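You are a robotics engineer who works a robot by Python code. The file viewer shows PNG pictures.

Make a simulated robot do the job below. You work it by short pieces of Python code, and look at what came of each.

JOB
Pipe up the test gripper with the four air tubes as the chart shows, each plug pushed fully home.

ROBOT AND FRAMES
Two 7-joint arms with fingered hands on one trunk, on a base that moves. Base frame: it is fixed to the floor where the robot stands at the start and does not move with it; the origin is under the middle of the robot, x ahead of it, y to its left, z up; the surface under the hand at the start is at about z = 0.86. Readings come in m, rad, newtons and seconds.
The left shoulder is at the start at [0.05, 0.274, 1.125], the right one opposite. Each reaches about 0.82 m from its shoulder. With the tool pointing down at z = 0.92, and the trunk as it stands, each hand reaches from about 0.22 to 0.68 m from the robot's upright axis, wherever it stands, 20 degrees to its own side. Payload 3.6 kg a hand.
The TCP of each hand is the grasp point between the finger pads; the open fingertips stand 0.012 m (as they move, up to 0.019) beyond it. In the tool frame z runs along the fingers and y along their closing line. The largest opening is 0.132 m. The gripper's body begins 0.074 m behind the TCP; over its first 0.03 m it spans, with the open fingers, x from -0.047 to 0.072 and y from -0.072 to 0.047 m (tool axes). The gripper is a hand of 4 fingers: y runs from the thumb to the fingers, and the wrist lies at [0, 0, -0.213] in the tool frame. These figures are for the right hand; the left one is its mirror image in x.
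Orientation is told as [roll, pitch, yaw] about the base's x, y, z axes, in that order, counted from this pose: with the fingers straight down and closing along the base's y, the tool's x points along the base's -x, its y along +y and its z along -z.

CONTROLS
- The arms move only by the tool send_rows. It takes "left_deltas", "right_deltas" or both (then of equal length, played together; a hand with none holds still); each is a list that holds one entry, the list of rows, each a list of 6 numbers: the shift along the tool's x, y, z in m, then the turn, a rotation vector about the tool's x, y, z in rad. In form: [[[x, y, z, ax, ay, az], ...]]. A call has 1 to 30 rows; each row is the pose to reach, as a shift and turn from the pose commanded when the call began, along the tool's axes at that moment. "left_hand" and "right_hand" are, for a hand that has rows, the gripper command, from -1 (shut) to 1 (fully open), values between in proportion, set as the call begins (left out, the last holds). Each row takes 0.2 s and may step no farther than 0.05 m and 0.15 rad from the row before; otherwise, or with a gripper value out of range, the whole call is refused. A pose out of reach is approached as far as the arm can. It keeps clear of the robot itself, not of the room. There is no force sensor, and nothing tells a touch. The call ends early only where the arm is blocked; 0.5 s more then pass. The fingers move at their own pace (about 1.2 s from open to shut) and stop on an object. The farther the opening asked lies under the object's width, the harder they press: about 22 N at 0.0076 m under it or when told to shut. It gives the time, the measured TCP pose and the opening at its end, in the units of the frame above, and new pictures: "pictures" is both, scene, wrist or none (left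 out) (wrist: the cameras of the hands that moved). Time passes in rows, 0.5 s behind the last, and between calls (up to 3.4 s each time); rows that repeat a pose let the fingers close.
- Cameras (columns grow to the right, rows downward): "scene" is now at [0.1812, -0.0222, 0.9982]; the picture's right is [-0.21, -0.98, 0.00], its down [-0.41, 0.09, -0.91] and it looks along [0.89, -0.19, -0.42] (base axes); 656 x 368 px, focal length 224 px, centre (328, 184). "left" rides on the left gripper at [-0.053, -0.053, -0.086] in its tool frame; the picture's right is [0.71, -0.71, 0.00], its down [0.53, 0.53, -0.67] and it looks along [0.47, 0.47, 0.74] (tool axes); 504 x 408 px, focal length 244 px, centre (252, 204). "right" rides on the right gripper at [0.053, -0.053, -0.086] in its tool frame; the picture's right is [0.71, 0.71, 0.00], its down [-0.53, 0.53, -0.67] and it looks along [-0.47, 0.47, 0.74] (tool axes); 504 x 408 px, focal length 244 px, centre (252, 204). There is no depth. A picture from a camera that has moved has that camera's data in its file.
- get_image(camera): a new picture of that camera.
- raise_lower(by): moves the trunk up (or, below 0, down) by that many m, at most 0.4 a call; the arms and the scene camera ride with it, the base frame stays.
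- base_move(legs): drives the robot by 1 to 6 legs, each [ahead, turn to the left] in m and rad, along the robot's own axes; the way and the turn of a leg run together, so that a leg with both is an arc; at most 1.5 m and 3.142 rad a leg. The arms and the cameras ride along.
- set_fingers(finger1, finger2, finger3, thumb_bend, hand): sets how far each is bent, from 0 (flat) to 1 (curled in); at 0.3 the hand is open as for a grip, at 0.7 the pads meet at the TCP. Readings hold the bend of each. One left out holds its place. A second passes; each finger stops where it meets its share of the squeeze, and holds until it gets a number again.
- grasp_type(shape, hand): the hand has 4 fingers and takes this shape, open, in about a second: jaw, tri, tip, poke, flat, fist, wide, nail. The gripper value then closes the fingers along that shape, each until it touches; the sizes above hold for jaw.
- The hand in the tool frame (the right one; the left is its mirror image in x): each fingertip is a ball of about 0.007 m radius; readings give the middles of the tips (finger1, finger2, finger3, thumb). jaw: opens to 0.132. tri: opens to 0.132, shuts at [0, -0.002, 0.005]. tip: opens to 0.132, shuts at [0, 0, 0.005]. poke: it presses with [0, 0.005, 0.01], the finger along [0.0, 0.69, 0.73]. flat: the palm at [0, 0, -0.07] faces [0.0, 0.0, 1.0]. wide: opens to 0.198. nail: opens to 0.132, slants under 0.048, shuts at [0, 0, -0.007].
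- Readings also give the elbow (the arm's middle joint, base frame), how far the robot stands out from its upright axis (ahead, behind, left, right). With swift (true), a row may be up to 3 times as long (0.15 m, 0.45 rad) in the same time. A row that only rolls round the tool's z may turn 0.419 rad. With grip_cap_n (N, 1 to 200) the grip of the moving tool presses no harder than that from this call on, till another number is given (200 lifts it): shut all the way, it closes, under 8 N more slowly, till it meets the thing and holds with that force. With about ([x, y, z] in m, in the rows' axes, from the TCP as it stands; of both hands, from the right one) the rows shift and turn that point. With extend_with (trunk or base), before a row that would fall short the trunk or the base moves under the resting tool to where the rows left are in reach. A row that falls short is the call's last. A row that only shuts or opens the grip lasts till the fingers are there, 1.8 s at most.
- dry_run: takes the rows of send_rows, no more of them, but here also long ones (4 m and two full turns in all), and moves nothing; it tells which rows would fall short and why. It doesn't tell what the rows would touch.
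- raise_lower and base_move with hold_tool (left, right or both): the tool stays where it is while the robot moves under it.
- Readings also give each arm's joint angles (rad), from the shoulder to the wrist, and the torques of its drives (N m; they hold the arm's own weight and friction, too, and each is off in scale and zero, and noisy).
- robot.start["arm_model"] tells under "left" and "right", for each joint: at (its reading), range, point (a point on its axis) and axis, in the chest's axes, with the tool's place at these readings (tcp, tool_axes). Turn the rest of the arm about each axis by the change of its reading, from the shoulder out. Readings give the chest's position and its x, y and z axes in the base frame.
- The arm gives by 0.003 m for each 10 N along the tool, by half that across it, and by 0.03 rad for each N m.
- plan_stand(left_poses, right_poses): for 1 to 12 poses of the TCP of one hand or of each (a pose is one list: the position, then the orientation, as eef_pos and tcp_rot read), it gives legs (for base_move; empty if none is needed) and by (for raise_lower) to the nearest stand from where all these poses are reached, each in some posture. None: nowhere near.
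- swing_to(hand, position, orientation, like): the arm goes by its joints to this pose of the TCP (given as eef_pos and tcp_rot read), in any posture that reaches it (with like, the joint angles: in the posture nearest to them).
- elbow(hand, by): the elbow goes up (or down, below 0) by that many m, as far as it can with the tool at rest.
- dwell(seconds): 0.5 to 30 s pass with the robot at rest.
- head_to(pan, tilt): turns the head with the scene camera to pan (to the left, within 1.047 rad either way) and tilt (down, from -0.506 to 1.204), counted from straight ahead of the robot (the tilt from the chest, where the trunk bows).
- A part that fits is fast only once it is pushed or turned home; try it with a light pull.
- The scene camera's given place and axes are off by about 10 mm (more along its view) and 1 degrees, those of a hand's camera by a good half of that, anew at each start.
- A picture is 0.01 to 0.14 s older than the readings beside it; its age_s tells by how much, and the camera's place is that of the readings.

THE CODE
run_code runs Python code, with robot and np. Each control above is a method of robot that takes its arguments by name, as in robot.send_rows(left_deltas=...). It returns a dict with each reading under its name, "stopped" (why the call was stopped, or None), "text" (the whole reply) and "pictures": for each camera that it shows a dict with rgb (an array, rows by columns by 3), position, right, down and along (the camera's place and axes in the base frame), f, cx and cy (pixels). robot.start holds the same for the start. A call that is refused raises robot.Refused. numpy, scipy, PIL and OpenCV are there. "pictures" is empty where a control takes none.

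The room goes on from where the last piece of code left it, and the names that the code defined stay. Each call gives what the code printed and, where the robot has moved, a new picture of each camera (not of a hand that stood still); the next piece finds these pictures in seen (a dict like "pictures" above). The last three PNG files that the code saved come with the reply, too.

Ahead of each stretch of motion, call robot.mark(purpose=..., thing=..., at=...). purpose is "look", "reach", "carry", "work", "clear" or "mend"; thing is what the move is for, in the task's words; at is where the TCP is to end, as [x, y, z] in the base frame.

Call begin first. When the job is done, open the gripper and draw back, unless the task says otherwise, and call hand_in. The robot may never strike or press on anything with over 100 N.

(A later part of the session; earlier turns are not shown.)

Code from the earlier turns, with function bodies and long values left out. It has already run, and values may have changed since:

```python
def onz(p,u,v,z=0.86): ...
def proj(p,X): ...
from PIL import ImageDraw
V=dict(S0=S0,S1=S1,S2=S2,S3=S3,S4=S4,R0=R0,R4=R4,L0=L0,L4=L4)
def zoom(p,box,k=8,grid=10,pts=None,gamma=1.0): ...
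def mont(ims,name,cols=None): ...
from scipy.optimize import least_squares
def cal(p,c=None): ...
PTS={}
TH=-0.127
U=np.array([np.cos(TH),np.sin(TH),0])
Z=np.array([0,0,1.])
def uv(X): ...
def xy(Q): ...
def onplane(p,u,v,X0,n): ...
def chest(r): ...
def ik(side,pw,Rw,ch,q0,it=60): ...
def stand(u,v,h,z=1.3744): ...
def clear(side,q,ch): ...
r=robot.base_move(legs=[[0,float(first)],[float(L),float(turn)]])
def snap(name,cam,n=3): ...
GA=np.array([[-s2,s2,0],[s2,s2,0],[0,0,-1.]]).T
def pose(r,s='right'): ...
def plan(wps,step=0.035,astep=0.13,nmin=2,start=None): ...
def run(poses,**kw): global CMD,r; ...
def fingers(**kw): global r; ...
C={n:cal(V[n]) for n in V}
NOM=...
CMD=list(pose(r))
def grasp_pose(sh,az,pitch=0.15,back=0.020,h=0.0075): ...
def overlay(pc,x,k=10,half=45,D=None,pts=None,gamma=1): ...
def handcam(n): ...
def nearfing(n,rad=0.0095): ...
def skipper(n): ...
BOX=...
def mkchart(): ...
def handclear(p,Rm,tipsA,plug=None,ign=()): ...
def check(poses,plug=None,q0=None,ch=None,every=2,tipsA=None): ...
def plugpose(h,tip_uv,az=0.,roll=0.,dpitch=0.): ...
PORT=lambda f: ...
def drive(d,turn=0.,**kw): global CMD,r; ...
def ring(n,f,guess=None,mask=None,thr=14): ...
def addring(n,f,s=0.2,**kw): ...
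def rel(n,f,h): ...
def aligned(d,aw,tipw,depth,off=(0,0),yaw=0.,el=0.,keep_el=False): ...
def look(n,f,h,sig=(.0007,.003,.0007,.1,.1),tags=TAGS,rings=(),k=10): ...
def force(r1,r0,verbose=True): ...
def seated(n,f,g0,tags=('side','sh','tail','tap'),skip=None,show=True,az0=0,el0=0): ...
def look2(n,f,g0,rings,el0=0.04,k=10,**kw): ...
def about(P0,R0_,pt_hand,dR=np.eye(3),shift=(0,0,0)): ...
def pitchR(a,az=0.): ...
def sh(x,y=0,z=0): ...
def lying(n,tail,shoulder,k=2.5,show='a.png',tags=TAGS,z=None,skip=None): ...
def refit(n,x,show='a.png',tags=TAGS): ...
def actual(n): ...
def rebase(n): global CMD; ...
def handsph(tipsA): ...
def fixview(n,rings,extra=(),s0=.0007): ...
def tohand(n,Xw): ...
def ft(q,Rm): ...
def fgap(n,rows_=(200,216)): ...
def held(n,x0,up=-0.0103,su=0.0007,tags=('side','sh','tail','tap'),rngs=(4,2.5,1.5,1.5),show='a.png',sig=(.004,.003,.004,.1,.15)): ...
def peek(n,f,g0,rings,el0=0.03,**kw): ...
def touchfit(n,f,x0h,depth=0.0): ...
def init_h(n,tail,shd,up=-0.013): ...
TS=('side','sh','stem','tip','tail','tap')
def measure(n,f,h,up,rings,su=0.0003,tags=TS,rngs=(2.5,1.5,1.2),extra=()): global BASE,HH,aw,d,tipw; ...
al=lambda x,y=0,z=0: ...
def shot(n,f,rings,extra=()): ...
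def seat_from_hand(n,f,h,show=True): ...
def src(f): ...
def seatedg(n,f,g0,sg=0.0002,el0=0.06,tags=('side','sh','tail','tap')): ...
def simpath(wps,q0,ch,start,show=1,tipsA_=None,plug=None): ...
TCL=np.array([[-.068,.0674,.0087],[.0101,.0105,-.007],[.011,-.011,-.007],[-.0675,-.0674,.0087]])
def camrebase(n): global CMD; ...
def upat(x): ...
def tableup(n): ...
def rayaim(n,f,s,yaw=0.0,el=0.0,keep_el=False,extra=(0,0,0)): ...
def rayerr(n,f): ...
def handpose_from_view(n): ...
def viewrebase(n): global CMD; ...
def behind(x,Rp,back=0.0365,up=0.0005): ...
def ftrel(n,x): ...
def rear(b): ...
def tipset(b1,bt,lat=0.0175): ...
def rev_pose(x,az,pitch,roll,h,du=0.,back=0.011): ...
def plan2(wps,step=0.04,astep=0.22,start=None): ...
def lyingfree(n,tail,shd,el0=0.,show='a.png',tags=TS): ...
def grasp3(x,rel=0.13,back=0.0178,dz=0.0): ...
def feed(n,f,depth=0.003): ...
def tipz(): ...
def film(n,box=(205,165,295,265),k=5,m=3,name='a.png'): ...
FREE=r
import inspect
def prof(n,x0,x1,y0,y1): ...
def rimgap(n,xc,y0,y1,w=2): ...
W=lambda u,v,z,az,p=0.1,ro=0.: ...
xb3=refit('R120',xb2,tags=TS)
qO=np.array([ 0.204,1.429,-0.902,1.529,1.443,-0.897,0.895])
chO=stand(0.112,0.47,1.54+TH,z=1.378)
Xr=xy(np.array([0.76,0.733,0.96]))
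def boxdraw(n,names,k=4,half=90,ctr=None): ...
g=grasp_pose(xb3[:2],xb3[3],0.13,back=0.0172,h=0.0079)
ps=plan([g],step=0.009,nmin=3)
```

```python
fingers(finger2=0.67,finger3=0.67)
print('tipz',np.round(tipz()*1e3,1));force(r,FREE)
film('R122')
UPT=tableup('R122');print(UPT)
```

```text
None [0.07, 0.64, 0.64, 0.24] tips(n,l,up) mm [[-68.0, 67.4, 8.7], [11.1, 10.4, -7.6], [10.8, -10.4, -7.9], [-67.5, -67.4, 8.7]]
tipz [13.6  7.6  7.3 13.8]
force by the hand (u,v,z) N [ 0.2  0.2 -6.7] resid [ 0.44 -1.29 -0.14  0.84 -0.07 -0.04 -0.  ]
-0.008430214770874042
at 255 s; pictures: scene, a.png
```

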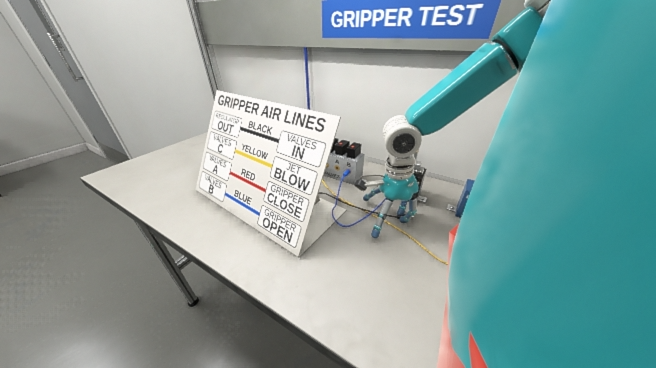

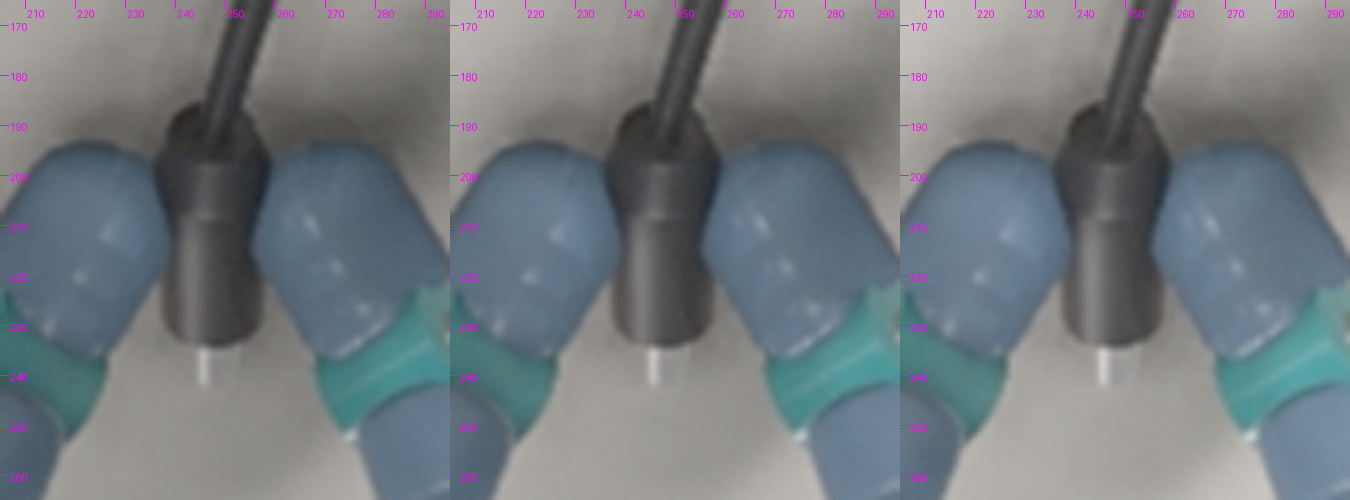

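```python
UP=UPT
h=held('R122',init_h('R122',(247,196.3),(247.3,234.3),up=UP),up=UP,su=0.0002,tags=TS,rngs=(2,1.5,1.2))
q0=np.array(r['right_joint angles']);ch=chest(r)
tA=np.array(r['right_fingertips'])@GA
wl=[(CMD[0]+Z*0.025,CMD[1]),W(0.672,0.312,0.98,-45,0.1),W(0.705,0.32,1.06,-20,0.06),W(0.74,0.32,1.11,0,0.03)]
q1,ps=simpath(wl,q0,ch,CMD,tipsA_=tA,plug=h)
# during the drive
for dv in (0.1,0.2,0.35):
    chd=(ch[0]+xy(np.array([0.038*dv,dv,0])),ch[1]);pe=(wl[-1][0]+xy(np.array([0.038*dv,dv,0])),wl[-1][1])
    print(dv,np.round(clear('right',q1,chd),3),handclear(*pe,tA,h)[:2])
hO=h.copy();hO[4]=-0.06;hO[2]=UP+0.019*hO[4]
pa=plugpose(hO,PORT('OUT')+[-0.011,0,0.008],roll=0.12)
for wd in ([W(0.737,0.668,1.055,0,0.03,0.03),W(0.706,0.668,0.99,0,0.03,0.06),W(0.688,0.70,0.945,0,0.04,0.1),pa],
           [W(0.737,0.668,1.055,0,0.0,0.03),W(0.71,0.668,0.99,0,0.0,0.06),W(0.69,0.69,0.945,0,0.03,0.1),pa]):
    q2,ps2=simpath(wd,q1,chd,pe,tipsA_=tA,plug=hO)
    check(ps2,plug=hO,q0=q1,ch=chd,every=1,tipsA=tA)
```

```text
R122 shoulder mm [ 26.6  -0.4 -10.6] yaw,el deg [ 0.5 -7.8] tip [ 39.5  -0.3 -12.4] sd [0.3 0.1 0.2 0.9 0.4] rms 0.24 tips [[11.1, 10.4, -7.6], [10.8, -10.4, -7.9]]
ok True n 11 q [ 0.16  2.09 -0.92  1.87  1.96 -0.79  0.65] elbow [0.67 0.11 1.52] arm 52 lim 0.48 (31.1, 'jaws', 'plug')
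0.1 [ 0.091 31.     0.107] [(80.9, 'chart', 'f0'), (106.6, 'jaws', 'f2')]
0.2 [ 0.086 31.     0.103] [(75.1, 'chart', 'f0'), (103.6, 'rail', 'palm')]
0.35 [ 0.081 31.     0.098] [(66.5, 'chart', 'f0'), (75.5, 'hose2', 'palm')]
ok True n 8 q [ 0.19  1.46 -0.94  1.69  1.19 -0.75  1.19] elbow [0.71 0.5  1.33] arm 16 lim 0.52 (-4.5, 'chart', 'f0')
0  [ 0.14  2.05 -0.92  1.88  1.9  -0.75  0.7 ] [0.69 0.47 1.51] arm 64(31) [(66.5, 'chart', 'f0'), (80.4, 'hose2', 'palm')]
1  [ 0.11  1.98 -0.92  1.89  1.78 -0.69  0.79] [0.7  0.47 1.48] arm 38(31) [(42.6, 'chart', 'cam'), (63.5, 'knob', 'f1')]
2  [ 0.09  1.9  -0.93  1.9   1.64 -0.66  0.91] [0.71 0.47 1.46] arm 19(31) [(22.5, 'chart', 'cam'), (42.6, 'knob', 'f1')]
3  [ 0.08  1.82 -0.93  1.91  1.49 -0.64  1.04] [0.71 0.47 1.44] arm 16(31) [(18.9, 'chart', 'cam'), (35.8, 'knob', 'f1')]
4  [ 0.08  1.73 -0.94  1.89  1.35 -0.65  1.14] [0.72 0.47 1.41] arm 19(31) [(18.8, 'chart', 'f0'), (27.0, 'gauge', 'f1')]
5  [ 0.12  1.61 -0.94  1.83  1.25 -0.69  1.19] [0.72 0.48 1.37] arm 21(31) [(-4.5, 'chart', 'f0'), (14.5, 'reg', 'plug')]
6  [ 0.16  1.51 -0.94  1.74  1.2  -0.74  1.2 ] [0.71 0.49 1.34] arm 28(31) [(9.3, 'chart', 'f0'), (14.1, 'reg', 'plug')]
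7  [ 0.19  1.46 -0.94  1.69  1.19 -0.75  1.19] [0.71 0.5  1.33] arm 17(31) [(11.9, 'reg', 'plug'), (17.3, 'gauge', 'k1')]
ok True n 8 q [ 0.2   1.46 -0.96  1.69  1.19 -0.74  1.19] elbow [0.71 0.5  1.33] arm 17 lim 0.52 (-4.4, 'chart', 'f0')
0  [ 0.15  2.05 -0.92  1.87  1.92 -0.75  0.68] [0.69 0.47 1.5 ] arm 65(31) [(66.1, 'chart', 'f0'), (79.9, 'hose2', 'palm')]
1  [ 0.12  1.98 -0.93  1.87  1.84 -0.69  0.73] [0.7  0.47 1.48] arm 41(31) [(45.5, 'chart', 'cam'), (62.8, 'knob', 'f1')]
2  [ 0.1   1.9  -0.94  1.88  1.72 -0.65  0.83] [0.71 0.47 1.46] arm 23(31) [(26.4, 'chart', 'cam'), (41.3, 'knob', 'f1')]
3  [ 0.09  1.82 -0.95  1.88  1.57 -0.63  0.95] [0.71 0.47 1.43] arm 21(31) [(23.8, 'chart', 'cam'), (32.7, 'knob', 'f1')]
4  [ 0.09  1.72 -0.96  1.87  1.39 -0.63  1.09] [0.72 0.47 1.4 ] arm 23(31) [(19.6, 'chart', 'f0'), (24.7, 'gauge', 'f1')]
5  [ 0.12  1.61 -0.96  1.82  1.25 -0.66  1.19] [0.72 0.48 1.37] arm 25(31) [(-4.4, 'chart', 'f0'), (15.7, 'reg', 'plug')]
6  [ 0.17  1.51 -0.96  1.74  1.2  -0.72  1.2 ] [0.71 0.49 1.34] arm 29(23) [(7.5, 'chart', 'f0'), (13.6, 'reg', 'plug')]
7  [ 0.2   1.46 -0.96  1.69  1.19 -0.74  1.19] [0.71 0.5  1.33] arm 17(31) [(11.9, 'reg', 'plug'), (17.3, 'gauge', 'k1')]
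at 255 s; pictures: a.png
```

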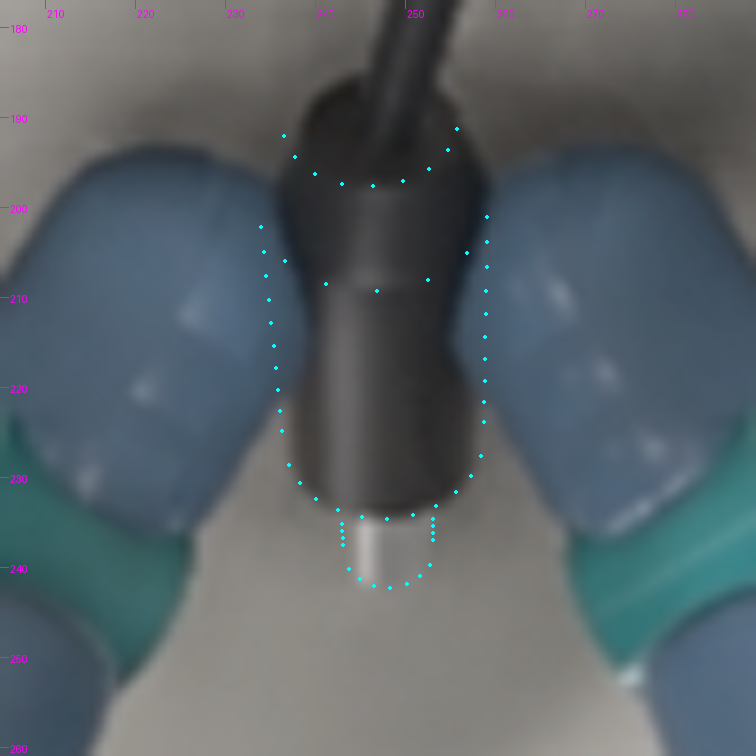

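```python
from scipy.optimize import minimize
def minclr(u,v,z,az,p,ro,q,ch,tA,pl):
    P_,Rm=W(u,v,z,np.degrees(az),p,ro);q2,ok=ik('right',P_,Rm,ch,q);c=clear('right',q2,ch)
    hc_=handclear(P_,Rm,tA,pl,ign=('table',));return min(c[0]*1e3,hc_[0][0]),c[0]*1e3,hc_[:2],q2
q=q1
for z in (1.08,1.05,1.03,1.01,0.99,0.97,0.945):
    best=None
    for u in np.arange(0.68,0.75,0.005):
        for p in (-0.08,0.0,0.08):
            for v,ro in ((0.733,0.12),(0.72,0.12)):
                m=minclr(u,v,z,0,p,ro,q,chd,tA,hO)
                if best is None or m[0]>best[0][0]: best=(m,u,v,p,ro)
    q=best[0][3];print(z,np.round(best[1:],3),'min %.1f arm %.1f'%best[0][:2],best[0][2])
```

```text
1.08 [ 0.745  0.72  -0.08   0.12 ] min 58.6 arm 64.0 [(58.6, 'chart', 'f0'), (60.4, 'hose2', 'palm')]
1.05 [ 0.74  0.72 -0.08  0.12] min 41.7 arm 44.2 [(41.7, 'knob', 'f2'), (48.6, 'chart', 'cam')]
1.03 [0.74 0.72 0.08 0.12] min 23.4 arm 24.7 [(23.4, 'knob', 'f2'), (28.0, 'chart', 'cam')]
1.01 [0.715 0.733 0.08  0.12 ] min 8.8 arm 9.1 [(8.8, 'knob', 'plug'), (11.4, 'chart', 'cam')]
0.99 [ 0.695  0.733 -0.08   0.12 ] min 6.8 arm 8.8 [(6.8, 'gauge2', 'plug'), (6.9, 'gauge', 'plug')]
0.97 [ 0.69   0.733 -0.08   0.12 ] min 11.8 arm 14.3 [(11.8, 'gauge', 'plug'), (11.8, 'gauge2', 'plug')]
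0.945 [ 0.685  0.733 -0.08   0.12 ] min 18.4 arm 22.2 [(18.4, 'gauge', 'k1'), (18.6, 'reg', 'plug')]
at 255 s; pictures: none, as the robot has not moved
```

```python
wl=[(CMD[0]+Z*0.025,CMD[1]),W(0.675,0.312,0.975,-52,0.1),W(0.705,0.32,1.045,-42,0.06),W(0.73,0.32,1.08,-35,0.03)]
q1,ps=simpath(wl,q0,ch,CMD,tipsA_=tA,plug=h)
for dv in (0.1,0.2,0.35):
    chd=(ch[0]+xy(np.array([0.038*dv,dv,0])),ch[1]);pe=(wl[-1][0]+xy(np.array([0.038*dv,dv,0])),wl[-1][1])
    print(dv,np.round(clear('right',q1,chd),3),handclear(*pe,tA,h)[:2])
hO[:3]=[0.027,0,UP+0.016*hO[4]];pa=plugpose(hO,PORT('OUT')+[-0.011,0,0.008],roll=0.12);print(uv(pa[0]))
wd=[W(0.728,0.668,1.04,-35,0.0,0.0),W(0.707,0.67,0.99,-33,0.0,0.03),W(0.695,0.692,0.95,-23,0.02,0.07),W(0.692,0.718,0.93,-10,0.04,0.1),pa]
ps2=plan(wd,step=0.015,astep=0.06,start=pe)
check(ps2,plug=hO,q0=q1,ch=chd,every=1,tipsA=tA)
```

```text
ok True n 8 q [ 0.11  2.   -0.87  1.87  1.86 -0.79  1.35] elbow [0.68 0.12 1.49] arm 51 lim 0.56 (29.9, 'jaws', 'plug')
0.1 [ 0.073 31.     0.117] [(65.9, 'chart', 'f3'), (80.5, 'jaws', 'plug')]
0.2 [ 0.068 31.     0.113] [(59.0, 'chart', 'f3'), (85.5, 'sol', 'plug')]
0.35 [ 0.061 31.     0.107] [(51.4, 'chart', 'f3'), (83.3, 'hose2', 'palm')]
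[0.6899 0.7323 0.9201]
0  [ 0.1   1.99 -0.87  1.87  1.84 -0.78  1.37] [0.7  0.47 1.49] arm 55(31) [(52.5, 'chart', 'f3'), (77.4, 'knob', 'f1')]
1  [ 0.09  1.96 -0.87  1.87  1.8  -0.76  1.39] [0.7  0.47 1.48] arm 46(31) [(49.9, 'chart', 'cam'), (66.9, 'knob', 'f1')]
2  [ 0.08  1.92 -0.88  1.87  1.77 -0.74  1.42] [0.7  0.47 1.47] arm 38(31) [(41.9, 'chart', 'cam'), (57.6, 'knob', 'f1')]
3  [ 0.08  1.89 -0.88  1.87  1.72 -0.73  1.45] [0.71 0.47 1.46] arm 31(31) [(34.7, 'chart', 'cam'), (49.9, 'knob', 'f1')]
4  [ 0.07  1.86 -0.88  1.88  1.66 -0.72  1.49] [0.71 0.47 1.45] arm 25(31) [(28.6, 'chart', 'cam'), (44.5, 'knob', 'f1')]
5  [ 0.07  1.82 -0.89  1.88  1.59 -0.71  1.54] [0.71 0.47 1.44] arm 23(31) [(25.8, 'chart', 'cam'), (41.8, 'knob', 'f1')]
6  [ 0.07  1.79 -0.89  1.88  1.53 -0.71  1.58] [0.71 0.47 1.43] arm 24(31) [(26.6, 'chart', 'cam'), (39.3, 'knob', 'f1')]
7  [ 0.07  1.75 -0.9   1.87  1.46 -0.71  1.6 ] [0.72 0.47 1.41] arm 25(31) [(27.9, 'chart', 'cam'), (35.7, 'knob', 'f1')]
8  [ 0.08  1.7  -0.91  1.86  1.39 -0.72  1.59] [0.72 0.47 1.4 ] arm 26(31) [(28.3, 'chart', 'cam'), (28.3, 'knob', 'k1')]
9  [ 0.1   1.65 -0.91  1.84  1.34 -0.73  1.58] [0.72 0.48 1.38] arm 26(31) [(19.6, 'gauge', 'f1'), (21.6, 'knob', 'k1')]
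10  [ 0.11  1.61 -0.92  1.81  1.29 -0.74  1.55] [0.72 0.48 1.37] arm 27(31) [(11.5, 'gauge', 'k1'), (15.0, 'gauge2', 'k1')]
11  [ 0.13  1.58 -0.92  1.79  1.27 -0.75  1.51] [0.72 0.48 1.36] arm 25(31) [(7.1, 'gauge', 'k1'), (10.3, 'gauge2', 'k1')]
12  [ 0.14  1.56 -0.93  1.77  1.25 -0.75  1.46] [0.72 0.49 1.36] arm 22(31) [(7.8, 'gauge', 'k1'), (8.3, 'gauge2', 'k1')]
13  [ 0.16  1.53 -0.93  1.75  1.24 -0.76  1.41] [0.71 0.49 1.35] arm 19(31) [(9.5, 'gauge', 'k1'), (9.5, 'gauge2', 'k1')]
14  [ 0.17  1.51 -0.94  1.74  1.23 -0.76  1.36] [0.71 0.49 1.34] arm 18(31) [(10.2, 'reg', 'plug'), (11.2, 'gauge', 'k1')]
15  [ 0.18  1.5  -0.94  1.72  1.21 -0.75  1.31] [0.71 0.49 1.34] arm 17(31) [(10.6, 'reg', 'plug'), (12.9, 'gauge', 'k1')]
16  [ 0.19  1.48 -0.95  1.71  1.2  -0.75  1.26] [0.71 0.5  1.33] arm 16(31) [(11.0, 'reg', 'plug'), (14.8, 'gauge', 'k1')]
17  [ 0.2   1.47 -0.96  1.7   1.19 -0.74  1.21] [0.71 0.5  1.33] arm 17(31) [(11.6, 'reg', 'plug'), (16.7, 'gauge', 'k1')]
18  [ 0.2   1.46 -0.96  1.69  1.19 -0.74  1.19] [0.71 0.5  1.33] arm 17(31) [(11.9, 'reg', 'plug'), (17.6, 'gauge', 'k1')]
at 255 s; pictures: none, as the robot has not moved
```

```python
robot.mark(purpose='carry',thing='second black plug to REGULATOR OUT',at=pa[0].tolist())
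ps=plan([(CMD[0]+Z*0.008,CMD[1])]+wl,step=0.032)
run(ps)
snap('R123','right',5);C['R123']=cal(V['R123'])
h=held('R123',h,up=UP-0.0008,su=0.0004,tags=TS,rngs=(3,2,1.5,1.2))
```

```text
t 257.1 stopped None tcp [0.7301 0.3196 1.0813] err mm [ 0.1 -0.4  1.3] rot [-0.0005 -0.0019 -0.0025]
  q [ 0.089  2.021 -0.86   1.874  1.871 -0.773  1.346] elbow [0.6813 0.1203 1.498 ] chest z 1.3786 chart/wall clr [ 0.093 31.     0.12 ]
  tau [4.98, 12.64, 4.54, -1.7, -0.11, -0.11, 0.12] bend [0.07, 0.64, 0.64, 0.24]
R123 shoulder mm [ 26.9  -0.4 -10.9] yaw,el deg [-0.8 -5.5] tip [ 39.9  -0.6 -12.1] sd [0.5 0.1 0.4 0.6 0.4] rms 0.19 tips [[10.0, 9.7, -7.4], [10.8, -10.4, -7.9]]
at 257 s; pictures: scene, right, a.png
```

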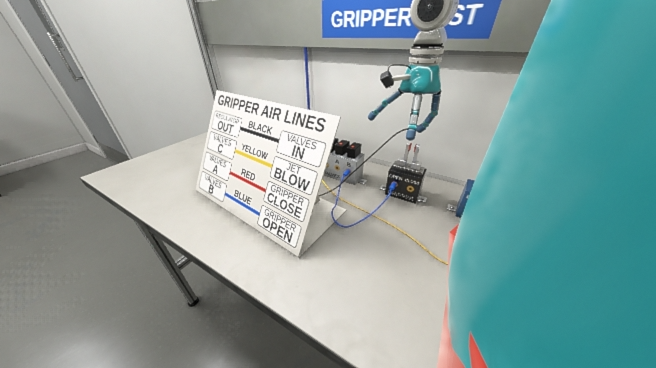

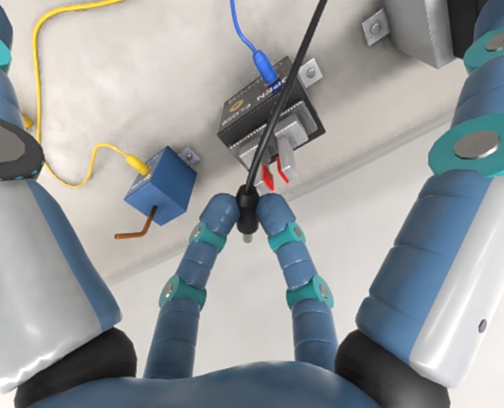

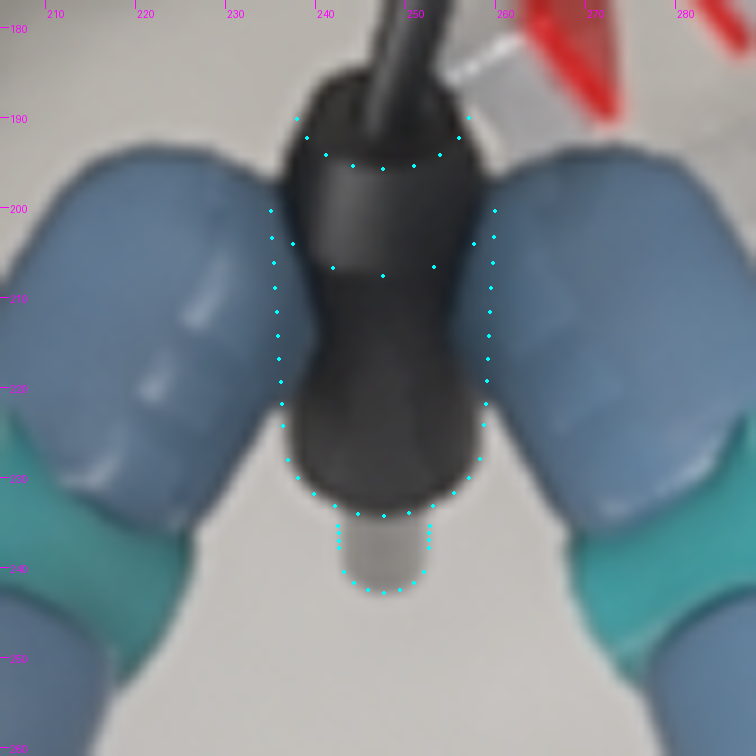

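```python
drive(0.35,0.008)
snap('R124','right',5);C['R124']=cal(V['R124'])
h=held('R124',h,up=UP-0.0008,su=0.0004,tags=TS,rngs=(3,2,1.5,1.2),show=None)
zoom(V['R124'],(0,0,504,408),2,grid=50,pts=proj(C['R124'],[PTS['OUT'],PTS['IN'],PTS['A']])).save('a.png')
```

```text
base [0.118  0.4473 1.54  ]
t 259.8 stopped None tcp [0.742  0.6704 1.0804] err mm [0. 0. 0.] rot [0. 0. 0.]
  q [ 0.089  2.019 -0.859  1.873  1.869 -0.775  1.347] elbow [0.6941 0.4696 1.4976] chest z 1.378 chart/wall clr [ 0.059 31.     0.11 ]
  tau [5.28, 12.84, 4.23, -1.98, 0.04, -0.08, 0.08] bend [0.07, 0.64, 0.64, 0.24]
R124 shoulder mm [ 26.9  -0.3 -10.8] yaw,el deg [-0.4 -5.6] tip [ 39.8  -0.4 -12.1] sd [0.5 0.1 0.4 0.6 0.4] rms 0.15 tips [[10.0, 9.7, -7.4], [10.8, -10.4, -7.9]]
at 260 s; pictures: scene, right, left, a.png
```

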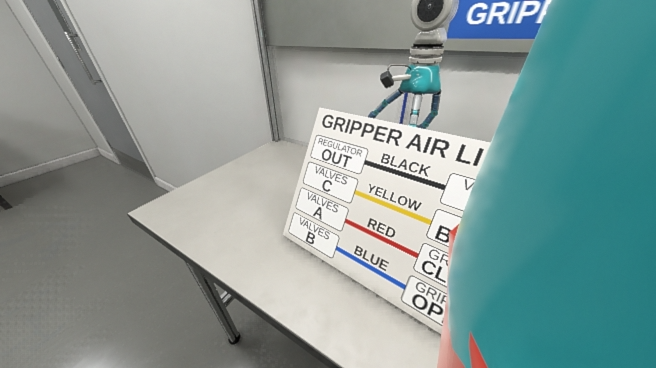

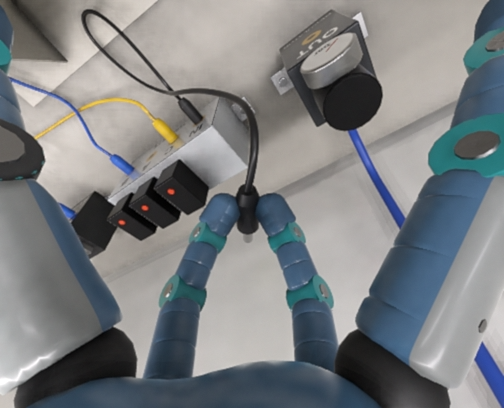

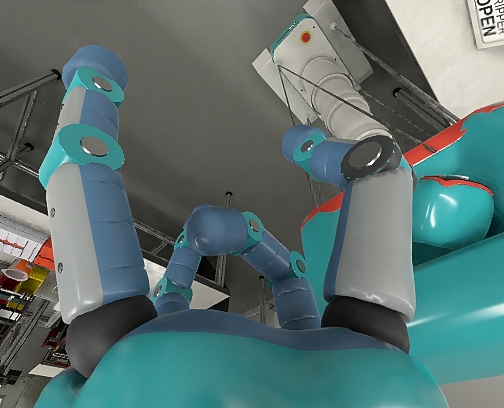

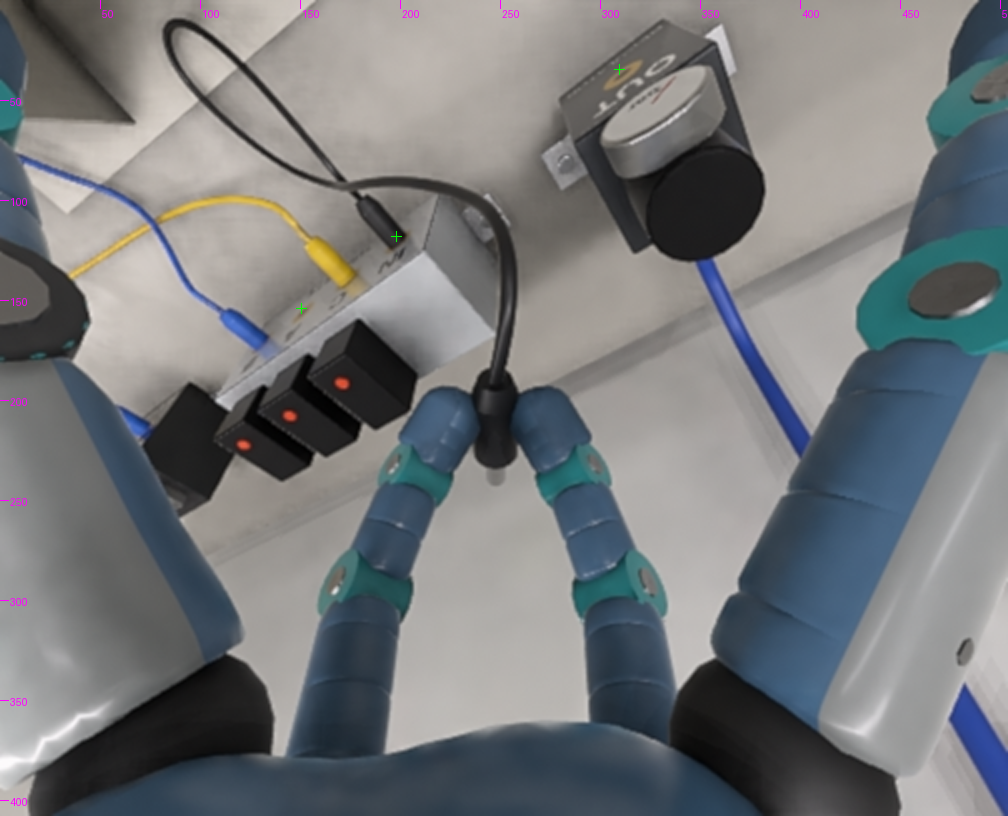

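```python
zoom(V['R124'],(280,10,350,70),12,pts=proj(C['R124'],[PTS['OUT']]),gamma=.7).save('a.png')
print(uv(onplane(C['R124'],311.5,37.3,PTS['OUT'],U)),uv(onz(C['R124'],311.5,37.3,0.9044)))
q1=np.array(r['right_joint angles']);ch=chest(r);tA=np.array(r['right_fingertips'])@GA
pa=plugpose(h,PORT('OUT')+[-0.011,0,0.008],roll=0.12);print(uv(pa[0]),np.round(uv((pa[1]@GA).T),3))
wd=[W(0.728,0.666,1.04,-35,0.0,0.0),W(0.705,0.667,0.99,-33,0.0,0.03),W(0.689,0.69,0.95,-24,0.03,0.07),W(0.687,0.718,0.93,-10,0.06,0.1),pa]
ps2=plan(wd,step=0.015,astep=0.06)
check(ps2,plug=h,every=1,tipsA=tA)
```

```text
[0.7414 0.7327 0.9147] [0.7439 0.7335 0.9044]
[0.6896 0.7322 0.9205] [[ 0.995 -0.004  0.097]
 [-0.008  0.993  0.119]
 [-0.097 -0.119  0.988]]
0  [ 0.08  2.   -0.86  1.87  1.85 -0.77  1.36] [0.7  0.47 1.49] arm 54(31) [(51.8, 'chart', 'f3'), (77.6, 'knob', 'f1')]
1  [ 0.07  1.97 -0.87  1.87  1.82 -0.74  1.38] [0.7  0.47 1.48] arm 45(31) [(49.1, 'chart', 'cam'), (67.3, 'knob', 'f1')]
2  [ 0.06  1.93 -0.87  1.87  1.78 -0.73  1.41] [0.7  0.47 1.47] arm 37(31) [(41.2, 'chart', 'cam'), (58.1, 'knob', 'f1')]
3  [ 0.06  1.9  -0.88  1.87  1.73 -0.71  1.44] [0.71 0.47 1.46] arm 30(31) [(33.7, 'chart', 'cam'), (50.8, 'knob', 'f1')]
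4  [ 0.05  1.87 -0.88  1.88  1.66 -0.7   1.49] [0.71 0.47 1.45] arm 25(31) [(27.6, 'chart', 'cam'), (46.2, 'knob', 'f1')]
5  [ 0.05  1.83 -0.88  1.88  1.58 -0.69  1.54] [0.71 0.47 1.44] arm 23(31) [(25.3, 'chart', 'cam'), (44.1, 'knob', 'f1')]
6  [ 0.05  1.79 -0.89  1.88  1.52 -0.69  1.59] [0.71 0.47 1.43] arm 24(31) [(25.9, 'chart', 'cam'), (40.1, 'valves', 'plug')]
7  [ 0.06  1.75 -0.89  1.88  1.44 -0.7   1.61] [0.71 0.47 1.41] arm 24(31) [(25.9, 'chart', 'cam'), (32.9, 'valves', 'plug')]
8  [ 0.07  1.69 -0.9   1.87  1.36 -0.72  1.63] [0.72 0.48 1.4 ] arm 23(31) [(25.0, 'chart', 'cam'), (30.7, 'knob', 'k1')]
9  [ 0.09  1.64 -0.9   1.85  1.29 -0.74  1.62] [0.72 0.48 1.38] arm 22(31) [(22.2, 'gauge', 'k1'), (24.2, 'chart', 'cam')]
10  [ 0.11  1.6  -0.91  1.83  1.25 -0.76  1.6 ] [0.72 0.48 1.37] arm 22(31) [(16.1, 'gauge', 'k1'), (19.5, 'gauge2', 'k1')]
11  [ 0.12  1.57 -0.91  1.81  1.23 -0.77  1.56] [0.71 0.48 1.36] arm 22(31) [(14.0, 'gauge', 'k1'), (16.1, 'gauge2', 'k1')]
12  [ 0.14  1.55 -0.92  1.79  1.21 -0.77  1.51] [0.71 0.49 1.35] arm 19(31) [(15.2, 'gauge', 'k1'), (15.3, 'gauge2', 'k1')]
13  [ 0.15  1.53 -0.93  1.77  1.19 -0.78  1.46] [0.71 0.49 1.35] arm 17(31) [(15.7, 'reg', 'plug'), (16.6, 'gauge', 'k1')]
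14  [ 0.17  1.51 -0.93  1.76  1.18 -0.78  1.41] [0.71 0.49 1.34] arm 16(31) [(15.4, 'reg', 'plug'), (18.0, 'gauge', 'k1')]
15  [ 0.18  1.49 -0.94  1.74  1.16 -0.78  1.36] [0.71 0.5  1.34] arm 16(31) [(14.8, 'reg', 'plug'), (18.5, 'chart', 'f0')]
16  [ 0.19  1.48 -0.95  1.73  1.14 -0.77  1.31] [0.71 0.5  1.33] arm 17(31) [(13.8, 'reg', 'plug'), (17.1, 'chart', 'f0')]
17  [ 0.2   1.47 -0.96  1.72  1.13 -0.77  1.27] [0.71 0.5  1.33] arm 18(31) [(12.5, 'reg', 'plug'), (15.6, 'chart', 'k0')]
18  [ 0.2   1.47 -0.96  1.71  1.12 -0.76  1.24] [0.71 0.5  1.33] arm 18(31) [(11.9, 'reg', 'plug'), (14.8, 'chart', 'k0')]
at 260 s; pictures: a.png
```

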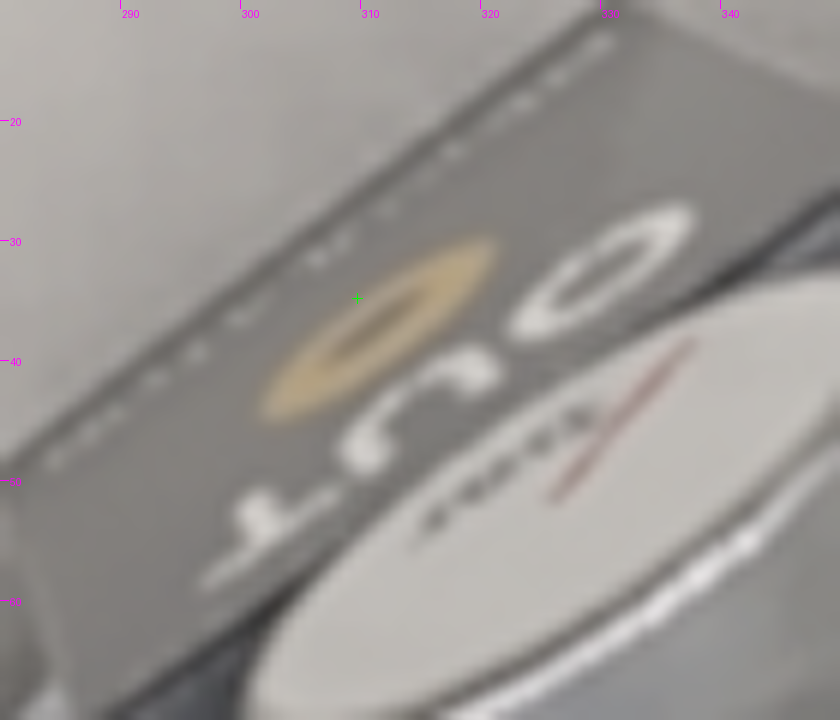

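```python
robot.mark(purpose='carry',thing='second black plug to REGULATOR OUT',at=pa[0].tolist())
ps=plan(wd,step=0.022,astep=0.09);print(len(ps))
run(ps)
force(r,FREE)
snap('R125','right',6);C['R125']=cal(V['R125'])
h=held('R125',h,up=UP-0.0008,su=0.0004,tags=TS,rngs=(3,2,1.5,1.2),show=None)
overlay(handcam('R125'),h,10,48,pts=proj(C['R125'],[PTS['OUT']]),gamma=.7).save('a.png')
zoom(V['R125'],(0,0,504,408),2,grid=50,pts=proj(C['R125'],[PTS['OUT'],PTS['IN'],PTS['A']]),gamma=.8).save('b.png')
```

```text
13
t 262.6 stopped None tcp [0.6876 0.7302 0.9209] err mm [-2.1 -2.   0.4] rot [ 0.0022  0.0029 -0.0015]
  q [ 0.188  1.471 -0.948  1.723  1.115 -0.763  1.25 ] elbow [0.7107 0.4981 1.3309] chest z 1.3781 chart/wall clr [ 0.018 23.     0.125]
  tau [5.9, 13.31, 4.99, 0.82, -0.1, 0.11, 0.06] bend [0.07, 0.64, 0.64, 0.24]
force by the hand (u,v,z) N [ 0.7  1.1 -1.4] resid [-0.01 -0.27 -0.46  1.04 -0.1  -0.01  0.05]
R125 shoulder mm [ 26.6  -0.1 -10.9] yaw,el deg [ 0.2 -6. ] tip [ 39.5  -0.1 -12.2] sd [0.4 0.1 0.4 0.6 0.4] rms 0.32 tips [[10.0, 9.7, -7.4], [10.8, -10.4, -7.9]]
at 263 s; pictures: scene, right, a.png, b.png
```

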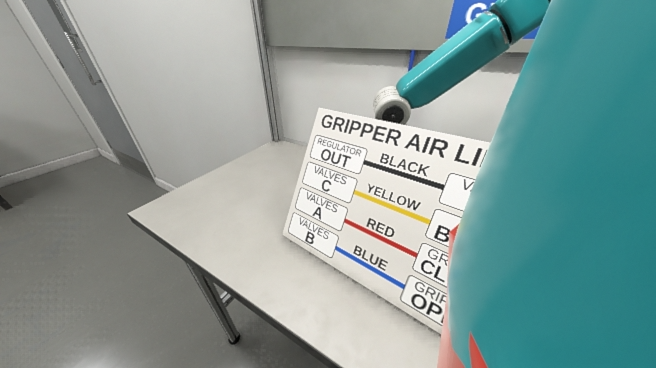

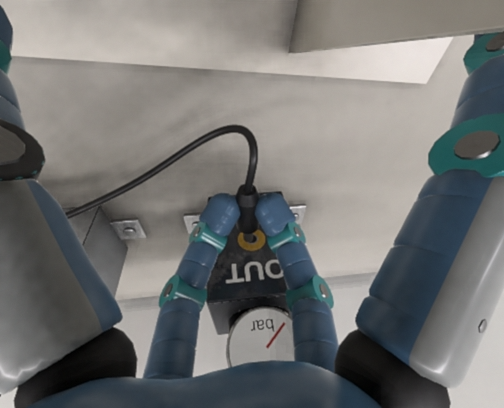

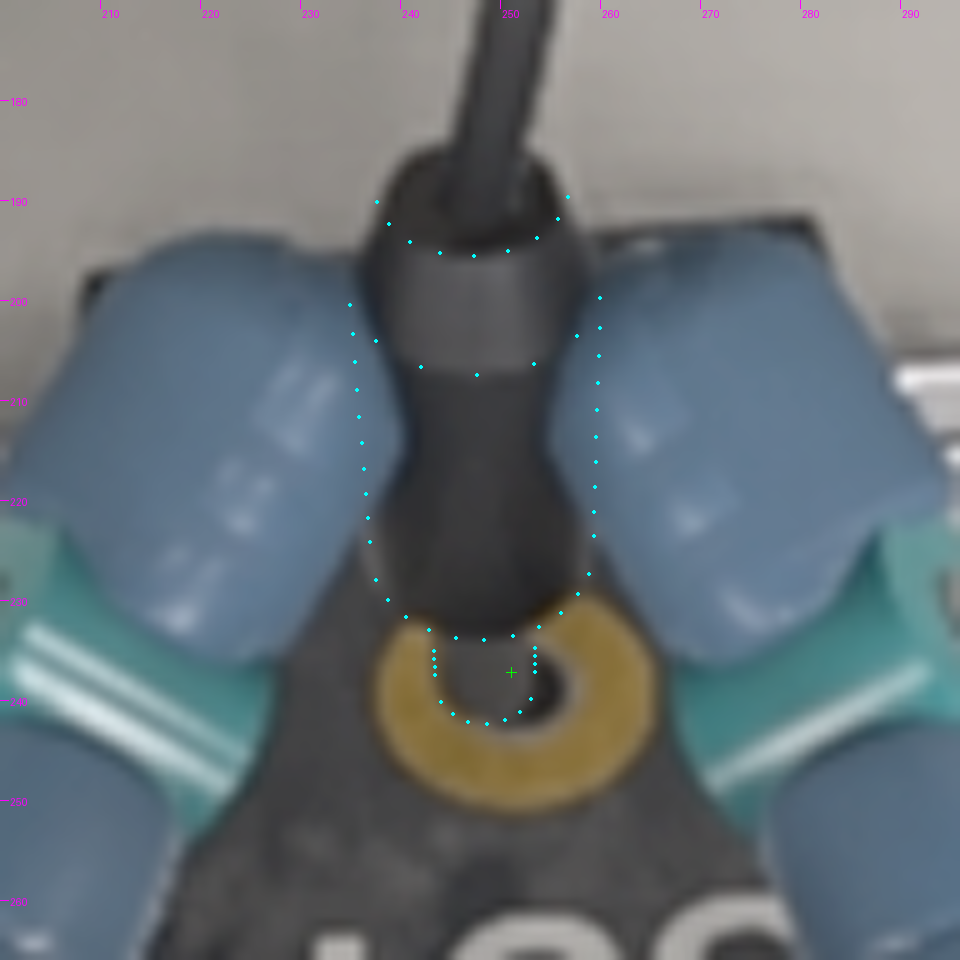

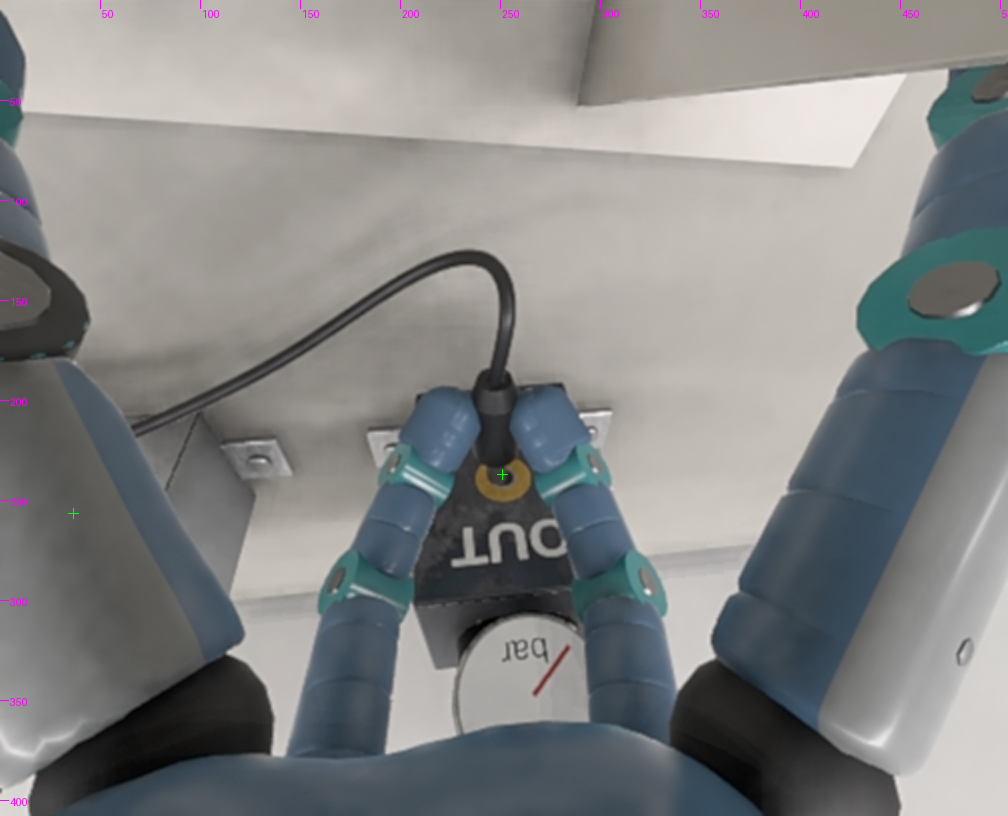

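```python
mO=lambda a:(a<215 or a>325) 
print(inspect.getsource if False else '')
px125=ring('R125','OUT',guess=(251.5,239.2),mask=lambda a:(a<200 or a>335))
px124=np.array([311.5,37.4])
s=least_squares(lambda X:np.r_[proj(C['R125'],X)-px125,proj(C['R124'],X)-px124],PTS['OUT'],x_scale=1e-3);print(uv(s.x),s.fun)
print(uv(onz(C['R125'],*px125,0.9044)))
for n in ('R124','R125'):
    p,Rm=pose(V[n]['r']);print(n,np.round(uv(p-(V[n]['position']-Rm@NOM['position']))*1e3,1))
zoom(V['R124'],(130,100,220,175),10,pts=proj(C['R124'],[PTS['A'],PTS['IN'],PTS['IN']-0.028*U,PTS['C']-0.028*U,PTS['B']-0.028*U]),gamma=.7).save('a.png')
```

```text
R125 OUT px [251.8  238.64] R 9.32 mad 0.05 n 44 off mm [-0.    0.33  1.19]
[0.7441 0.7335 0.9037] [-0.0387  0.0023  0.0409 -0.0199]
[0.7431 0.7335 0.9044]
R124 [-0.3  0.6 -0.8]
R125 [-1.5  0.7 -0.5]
at 263 s; pictures: a.png
```

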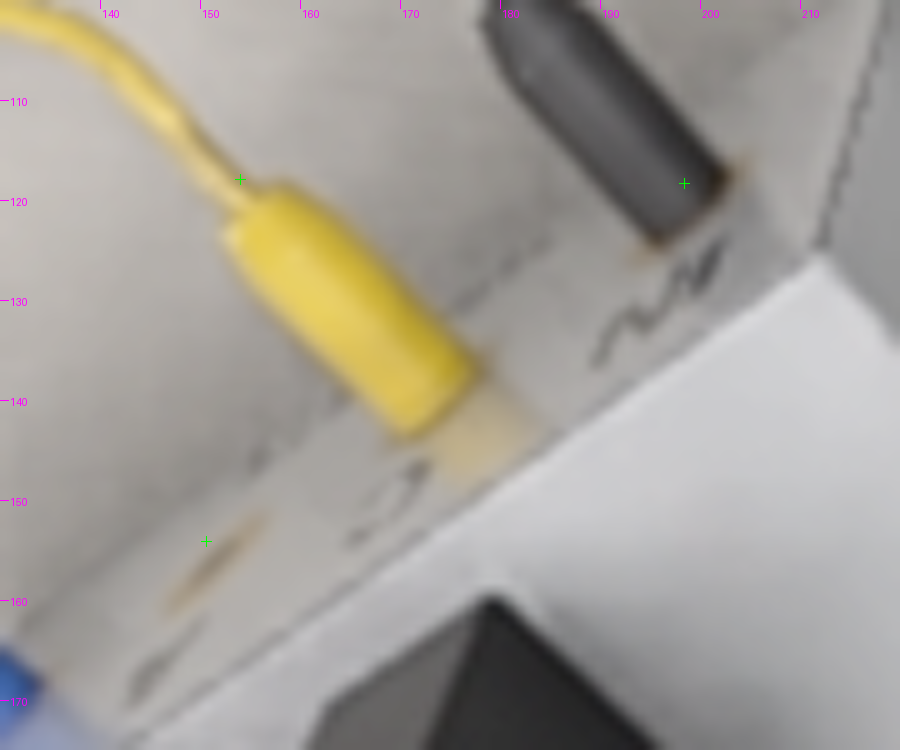

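```python
PTS['OUT']=xy(np.array([0.7434,0.7335,0.9042]))
RGO_=[('OUT',lambda a:(a<200 or a>340))]
UP=-0.0098
h=measure('R125','OUT',h,UP,RGO_,su=0.0002,rngs=(2,1.5,1.2));rayerr('R125','OUT')
p1=rayaim('R125','OUT',0.0045)
print(uv(p1[0]-CMD[0])*1e3,handclear(*p1,tA,h))
run(plan([p1],step=0.005,nmin=2))
h=measure('R126','OUT',h,UP,RGO_,su=0.0002,rngs=(2,1.5,1.2));rayerr('R126','OUT')
zoom(V['R126'],(220,210,280,260),14,gamma=.6).save('b.png')
```

```text
R125 OUT px [251.78 238.65] R 9.45 mad 0.06 n 43 off mm [ 0.   -0.03 -0.01]
view shift [ 0.03  0.01 -0.   -0.    0.01 -0.  ]
R125 shoulder mm [ 27.2  -0.2 -11.5] yaw,el deg [ 0.1 -5.9] tip [ 40.1  -0.2 -12.8] sd [0.2 0.1 0.2 0.6 0.3] rms 0.36 tips [[10.0, 9.7, -7.4], [10.8, -10.4, -7.9]]
tip-port mm [-13.06  -3.02   8.56] plug yaw,el deg [ 0.4 -0.3]
ray [ 1.    0.08 -0.7 ] miss at face (v,z) mm [-1.98 -0.57]
[ 8.5078  2.9757 -5.6368] [(2.9, 'reg', 'plug'), (12.1, 'gauge', 'k1'), (14.2, 'gauge2', 'palm')]
t 264.1 stopped None tcp [0.6961 0.7341 0.9165] err mm [-2.  -1.1  1.6] rot [-0.0006 -0.0001  0.0051]
  q [ 0.201  1.449 -0.951  1.676  1.122 -0.764  1.222] elbow [0.7116 0.5016 1.3241] chest z 1.3781 chart/wall clr [ 0.015 31.     0.126]
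  tau [6.17, 13.11, 5.14, 0.37, -0.09, 0.0, 0.1] bend [0.07, 0.64, 0.64, 0.24]
R126 OUT px [246.77 238.13] R 9.51 mad 0.06 n 43 off mm [-0.    1.03 -0.09]
view shift [-0.95  0.16 -0.05 -0.05 -0.3   0.04]
R126 shoulder mm [ 27.3  -0.6 -11.4] yaw,el deg [-1.4 -5.5] tip [ 40.2  -0.9 -12.6] sd [0.2 0.1 0.2 0.6 0.3] rms 0.32 tips [[10.0, 9.7, -7.4], [10.8, -10.4, -7.9]]
tip-port mm [-6.49 -0.08  4.74] plug yaw,el deg [-1.2  0.5]
ray [ 1.    0.05 -0.69] miss at face (v,z) mm [0.26 0.27]
at 264 s; pictures: scene, right, a.png, b.png
```

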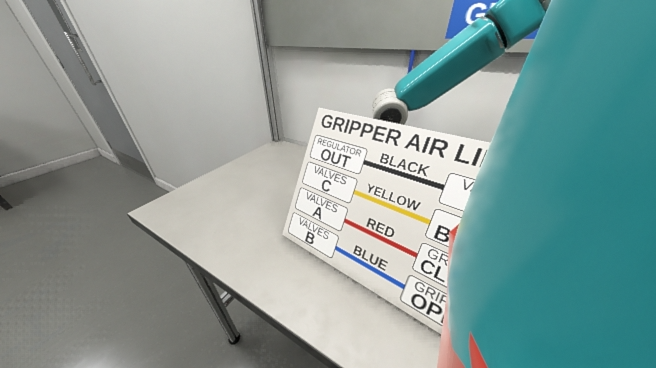

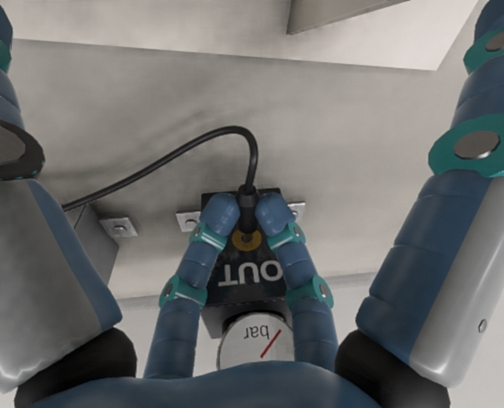

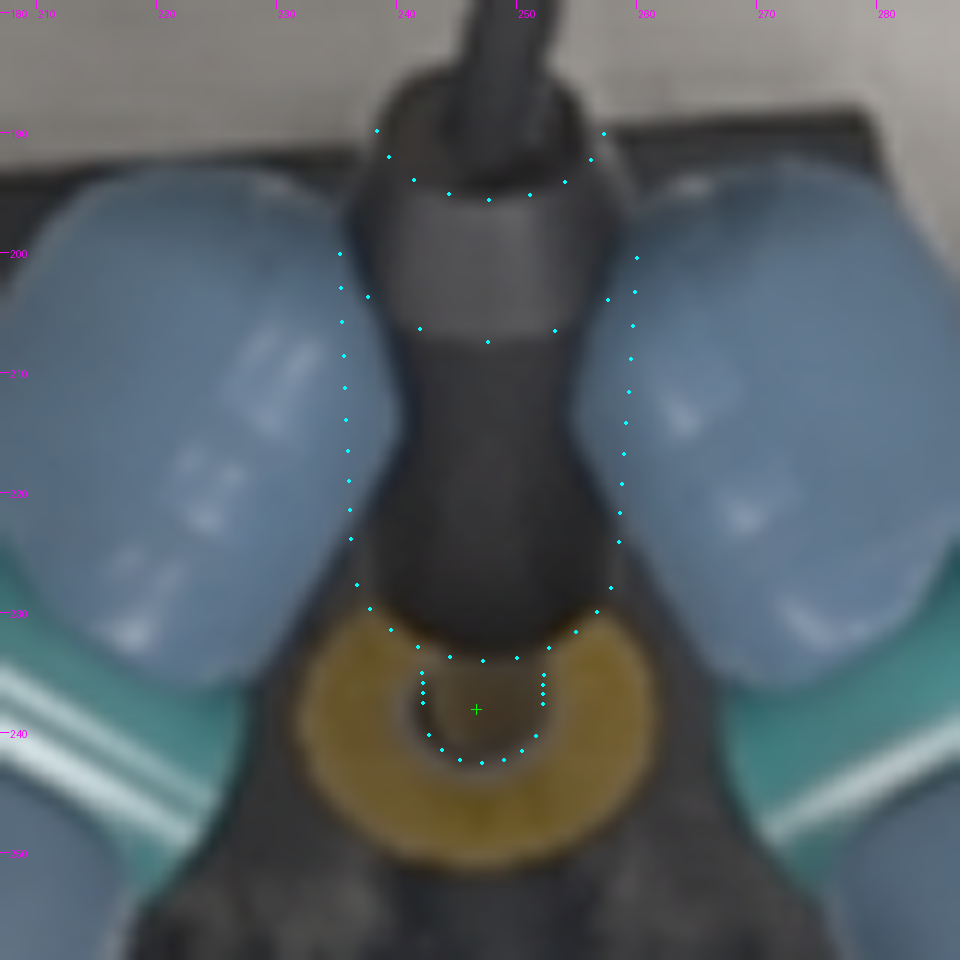

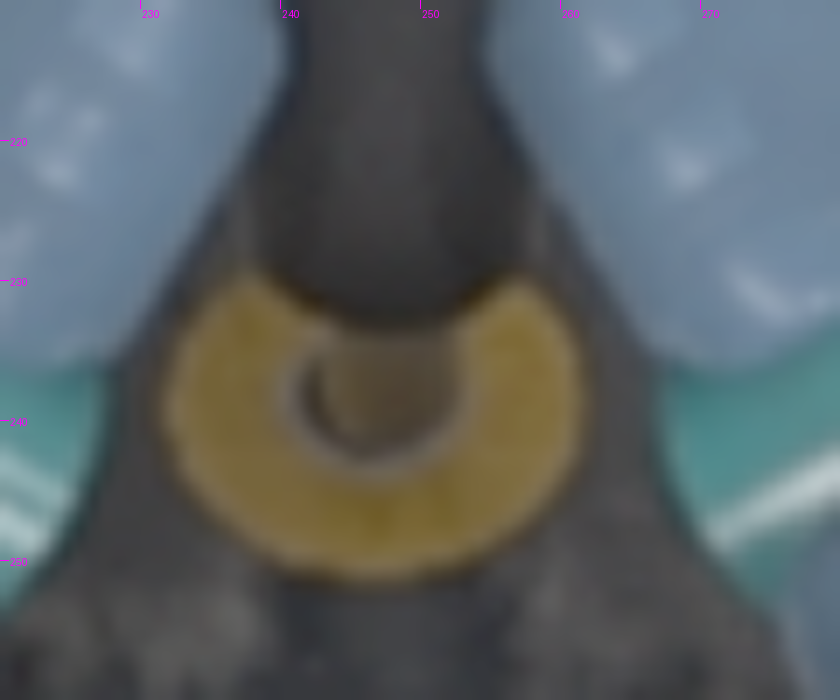

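```python
HH=h.copy();HH[1]=-0.00025;HH[3]=0.0;h=HH.copy()
d,aw,tipw=rel('R126','OUT',HH);rayerr('R126','OUT')
p1=rayaim('R126','OUT',0.0025,keep_el=True,yaw=np.arctan2(aw[1],aw[0]))
print(uv(p1[0]-CMD[0])*1e3)
run(plan([p1],step=0.003,nmin=2))
force(r,FREE)
h2=measure('R127','OUT',h,UP,RGO_,su=0.0002,rngs=(1.5,1.2),tags=('sh','stem','tip','tail','tap'));rayerr('R127','OUT')
zoom(V['R127'],(220,210,280,260),14,gamma=.6).save('b.png')
```

```text
tip-port mm [-6.49  0.58  4.82] plug yaw,el deg [0.2 0.7]
ray [ 1.    0.05 -0.69] miss at face (v,z) mm [0.93 0.35]
[ 3.9907 -0.7148 -3.0956]
t 264.8 stopped None tcp [0.7011 0.7344 0.9123] err mm [-1.  -0.   0.5] rot [-0.0006 -0.0001  0.0051]
  q [ 0.199  1.442 -0.955  1.656  1.127 -0.756  1.206] elbow [0.7074 0.5002 1.3223] chest z 1.3781 chart/wall clr [ 0.016 31.     0.127]
  tau [5.68, 12.87, 4.94, 0.23, -0.04, 0.09, 0.06] bend [0.07, 0.64, 0.64, 0.24]
force by the hand (u,v,z) N [ 1.   1.1 -2.7] resid [ 0.13 -0.42 -0.19  0.56 -0.06 -0.01  0.04]
R127 OUT px [248.66 239.76] R 9.46 mad 0.09 n 43 off mm [ 0.    2.64 -0.69]
view shift [-2.4   0.76 -0.16 -0.23 -0.72  0.1 ]
R127 shoulder mm [ 27.3  -0.1 -11.1] yaw,el deg [ 0.5 -4.5] tip [ 40.3  -0.  -12.1] sd [0.2 0.2 0.2 0.7 0.4] rms 0.32 tips [[10.0, 9.7, -7.4], [10.8, -10.4, -7.9]]
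tip-port mm [ 0.31  0.13 -0.67] plug yaw,el deg [0.6 1.7]
ray [ 1.    0.06 -0.68] miss at face (v,z) mm [ 0.11 -0.46]
at 265 s; pictures: scene, right, a.png, b.png
```

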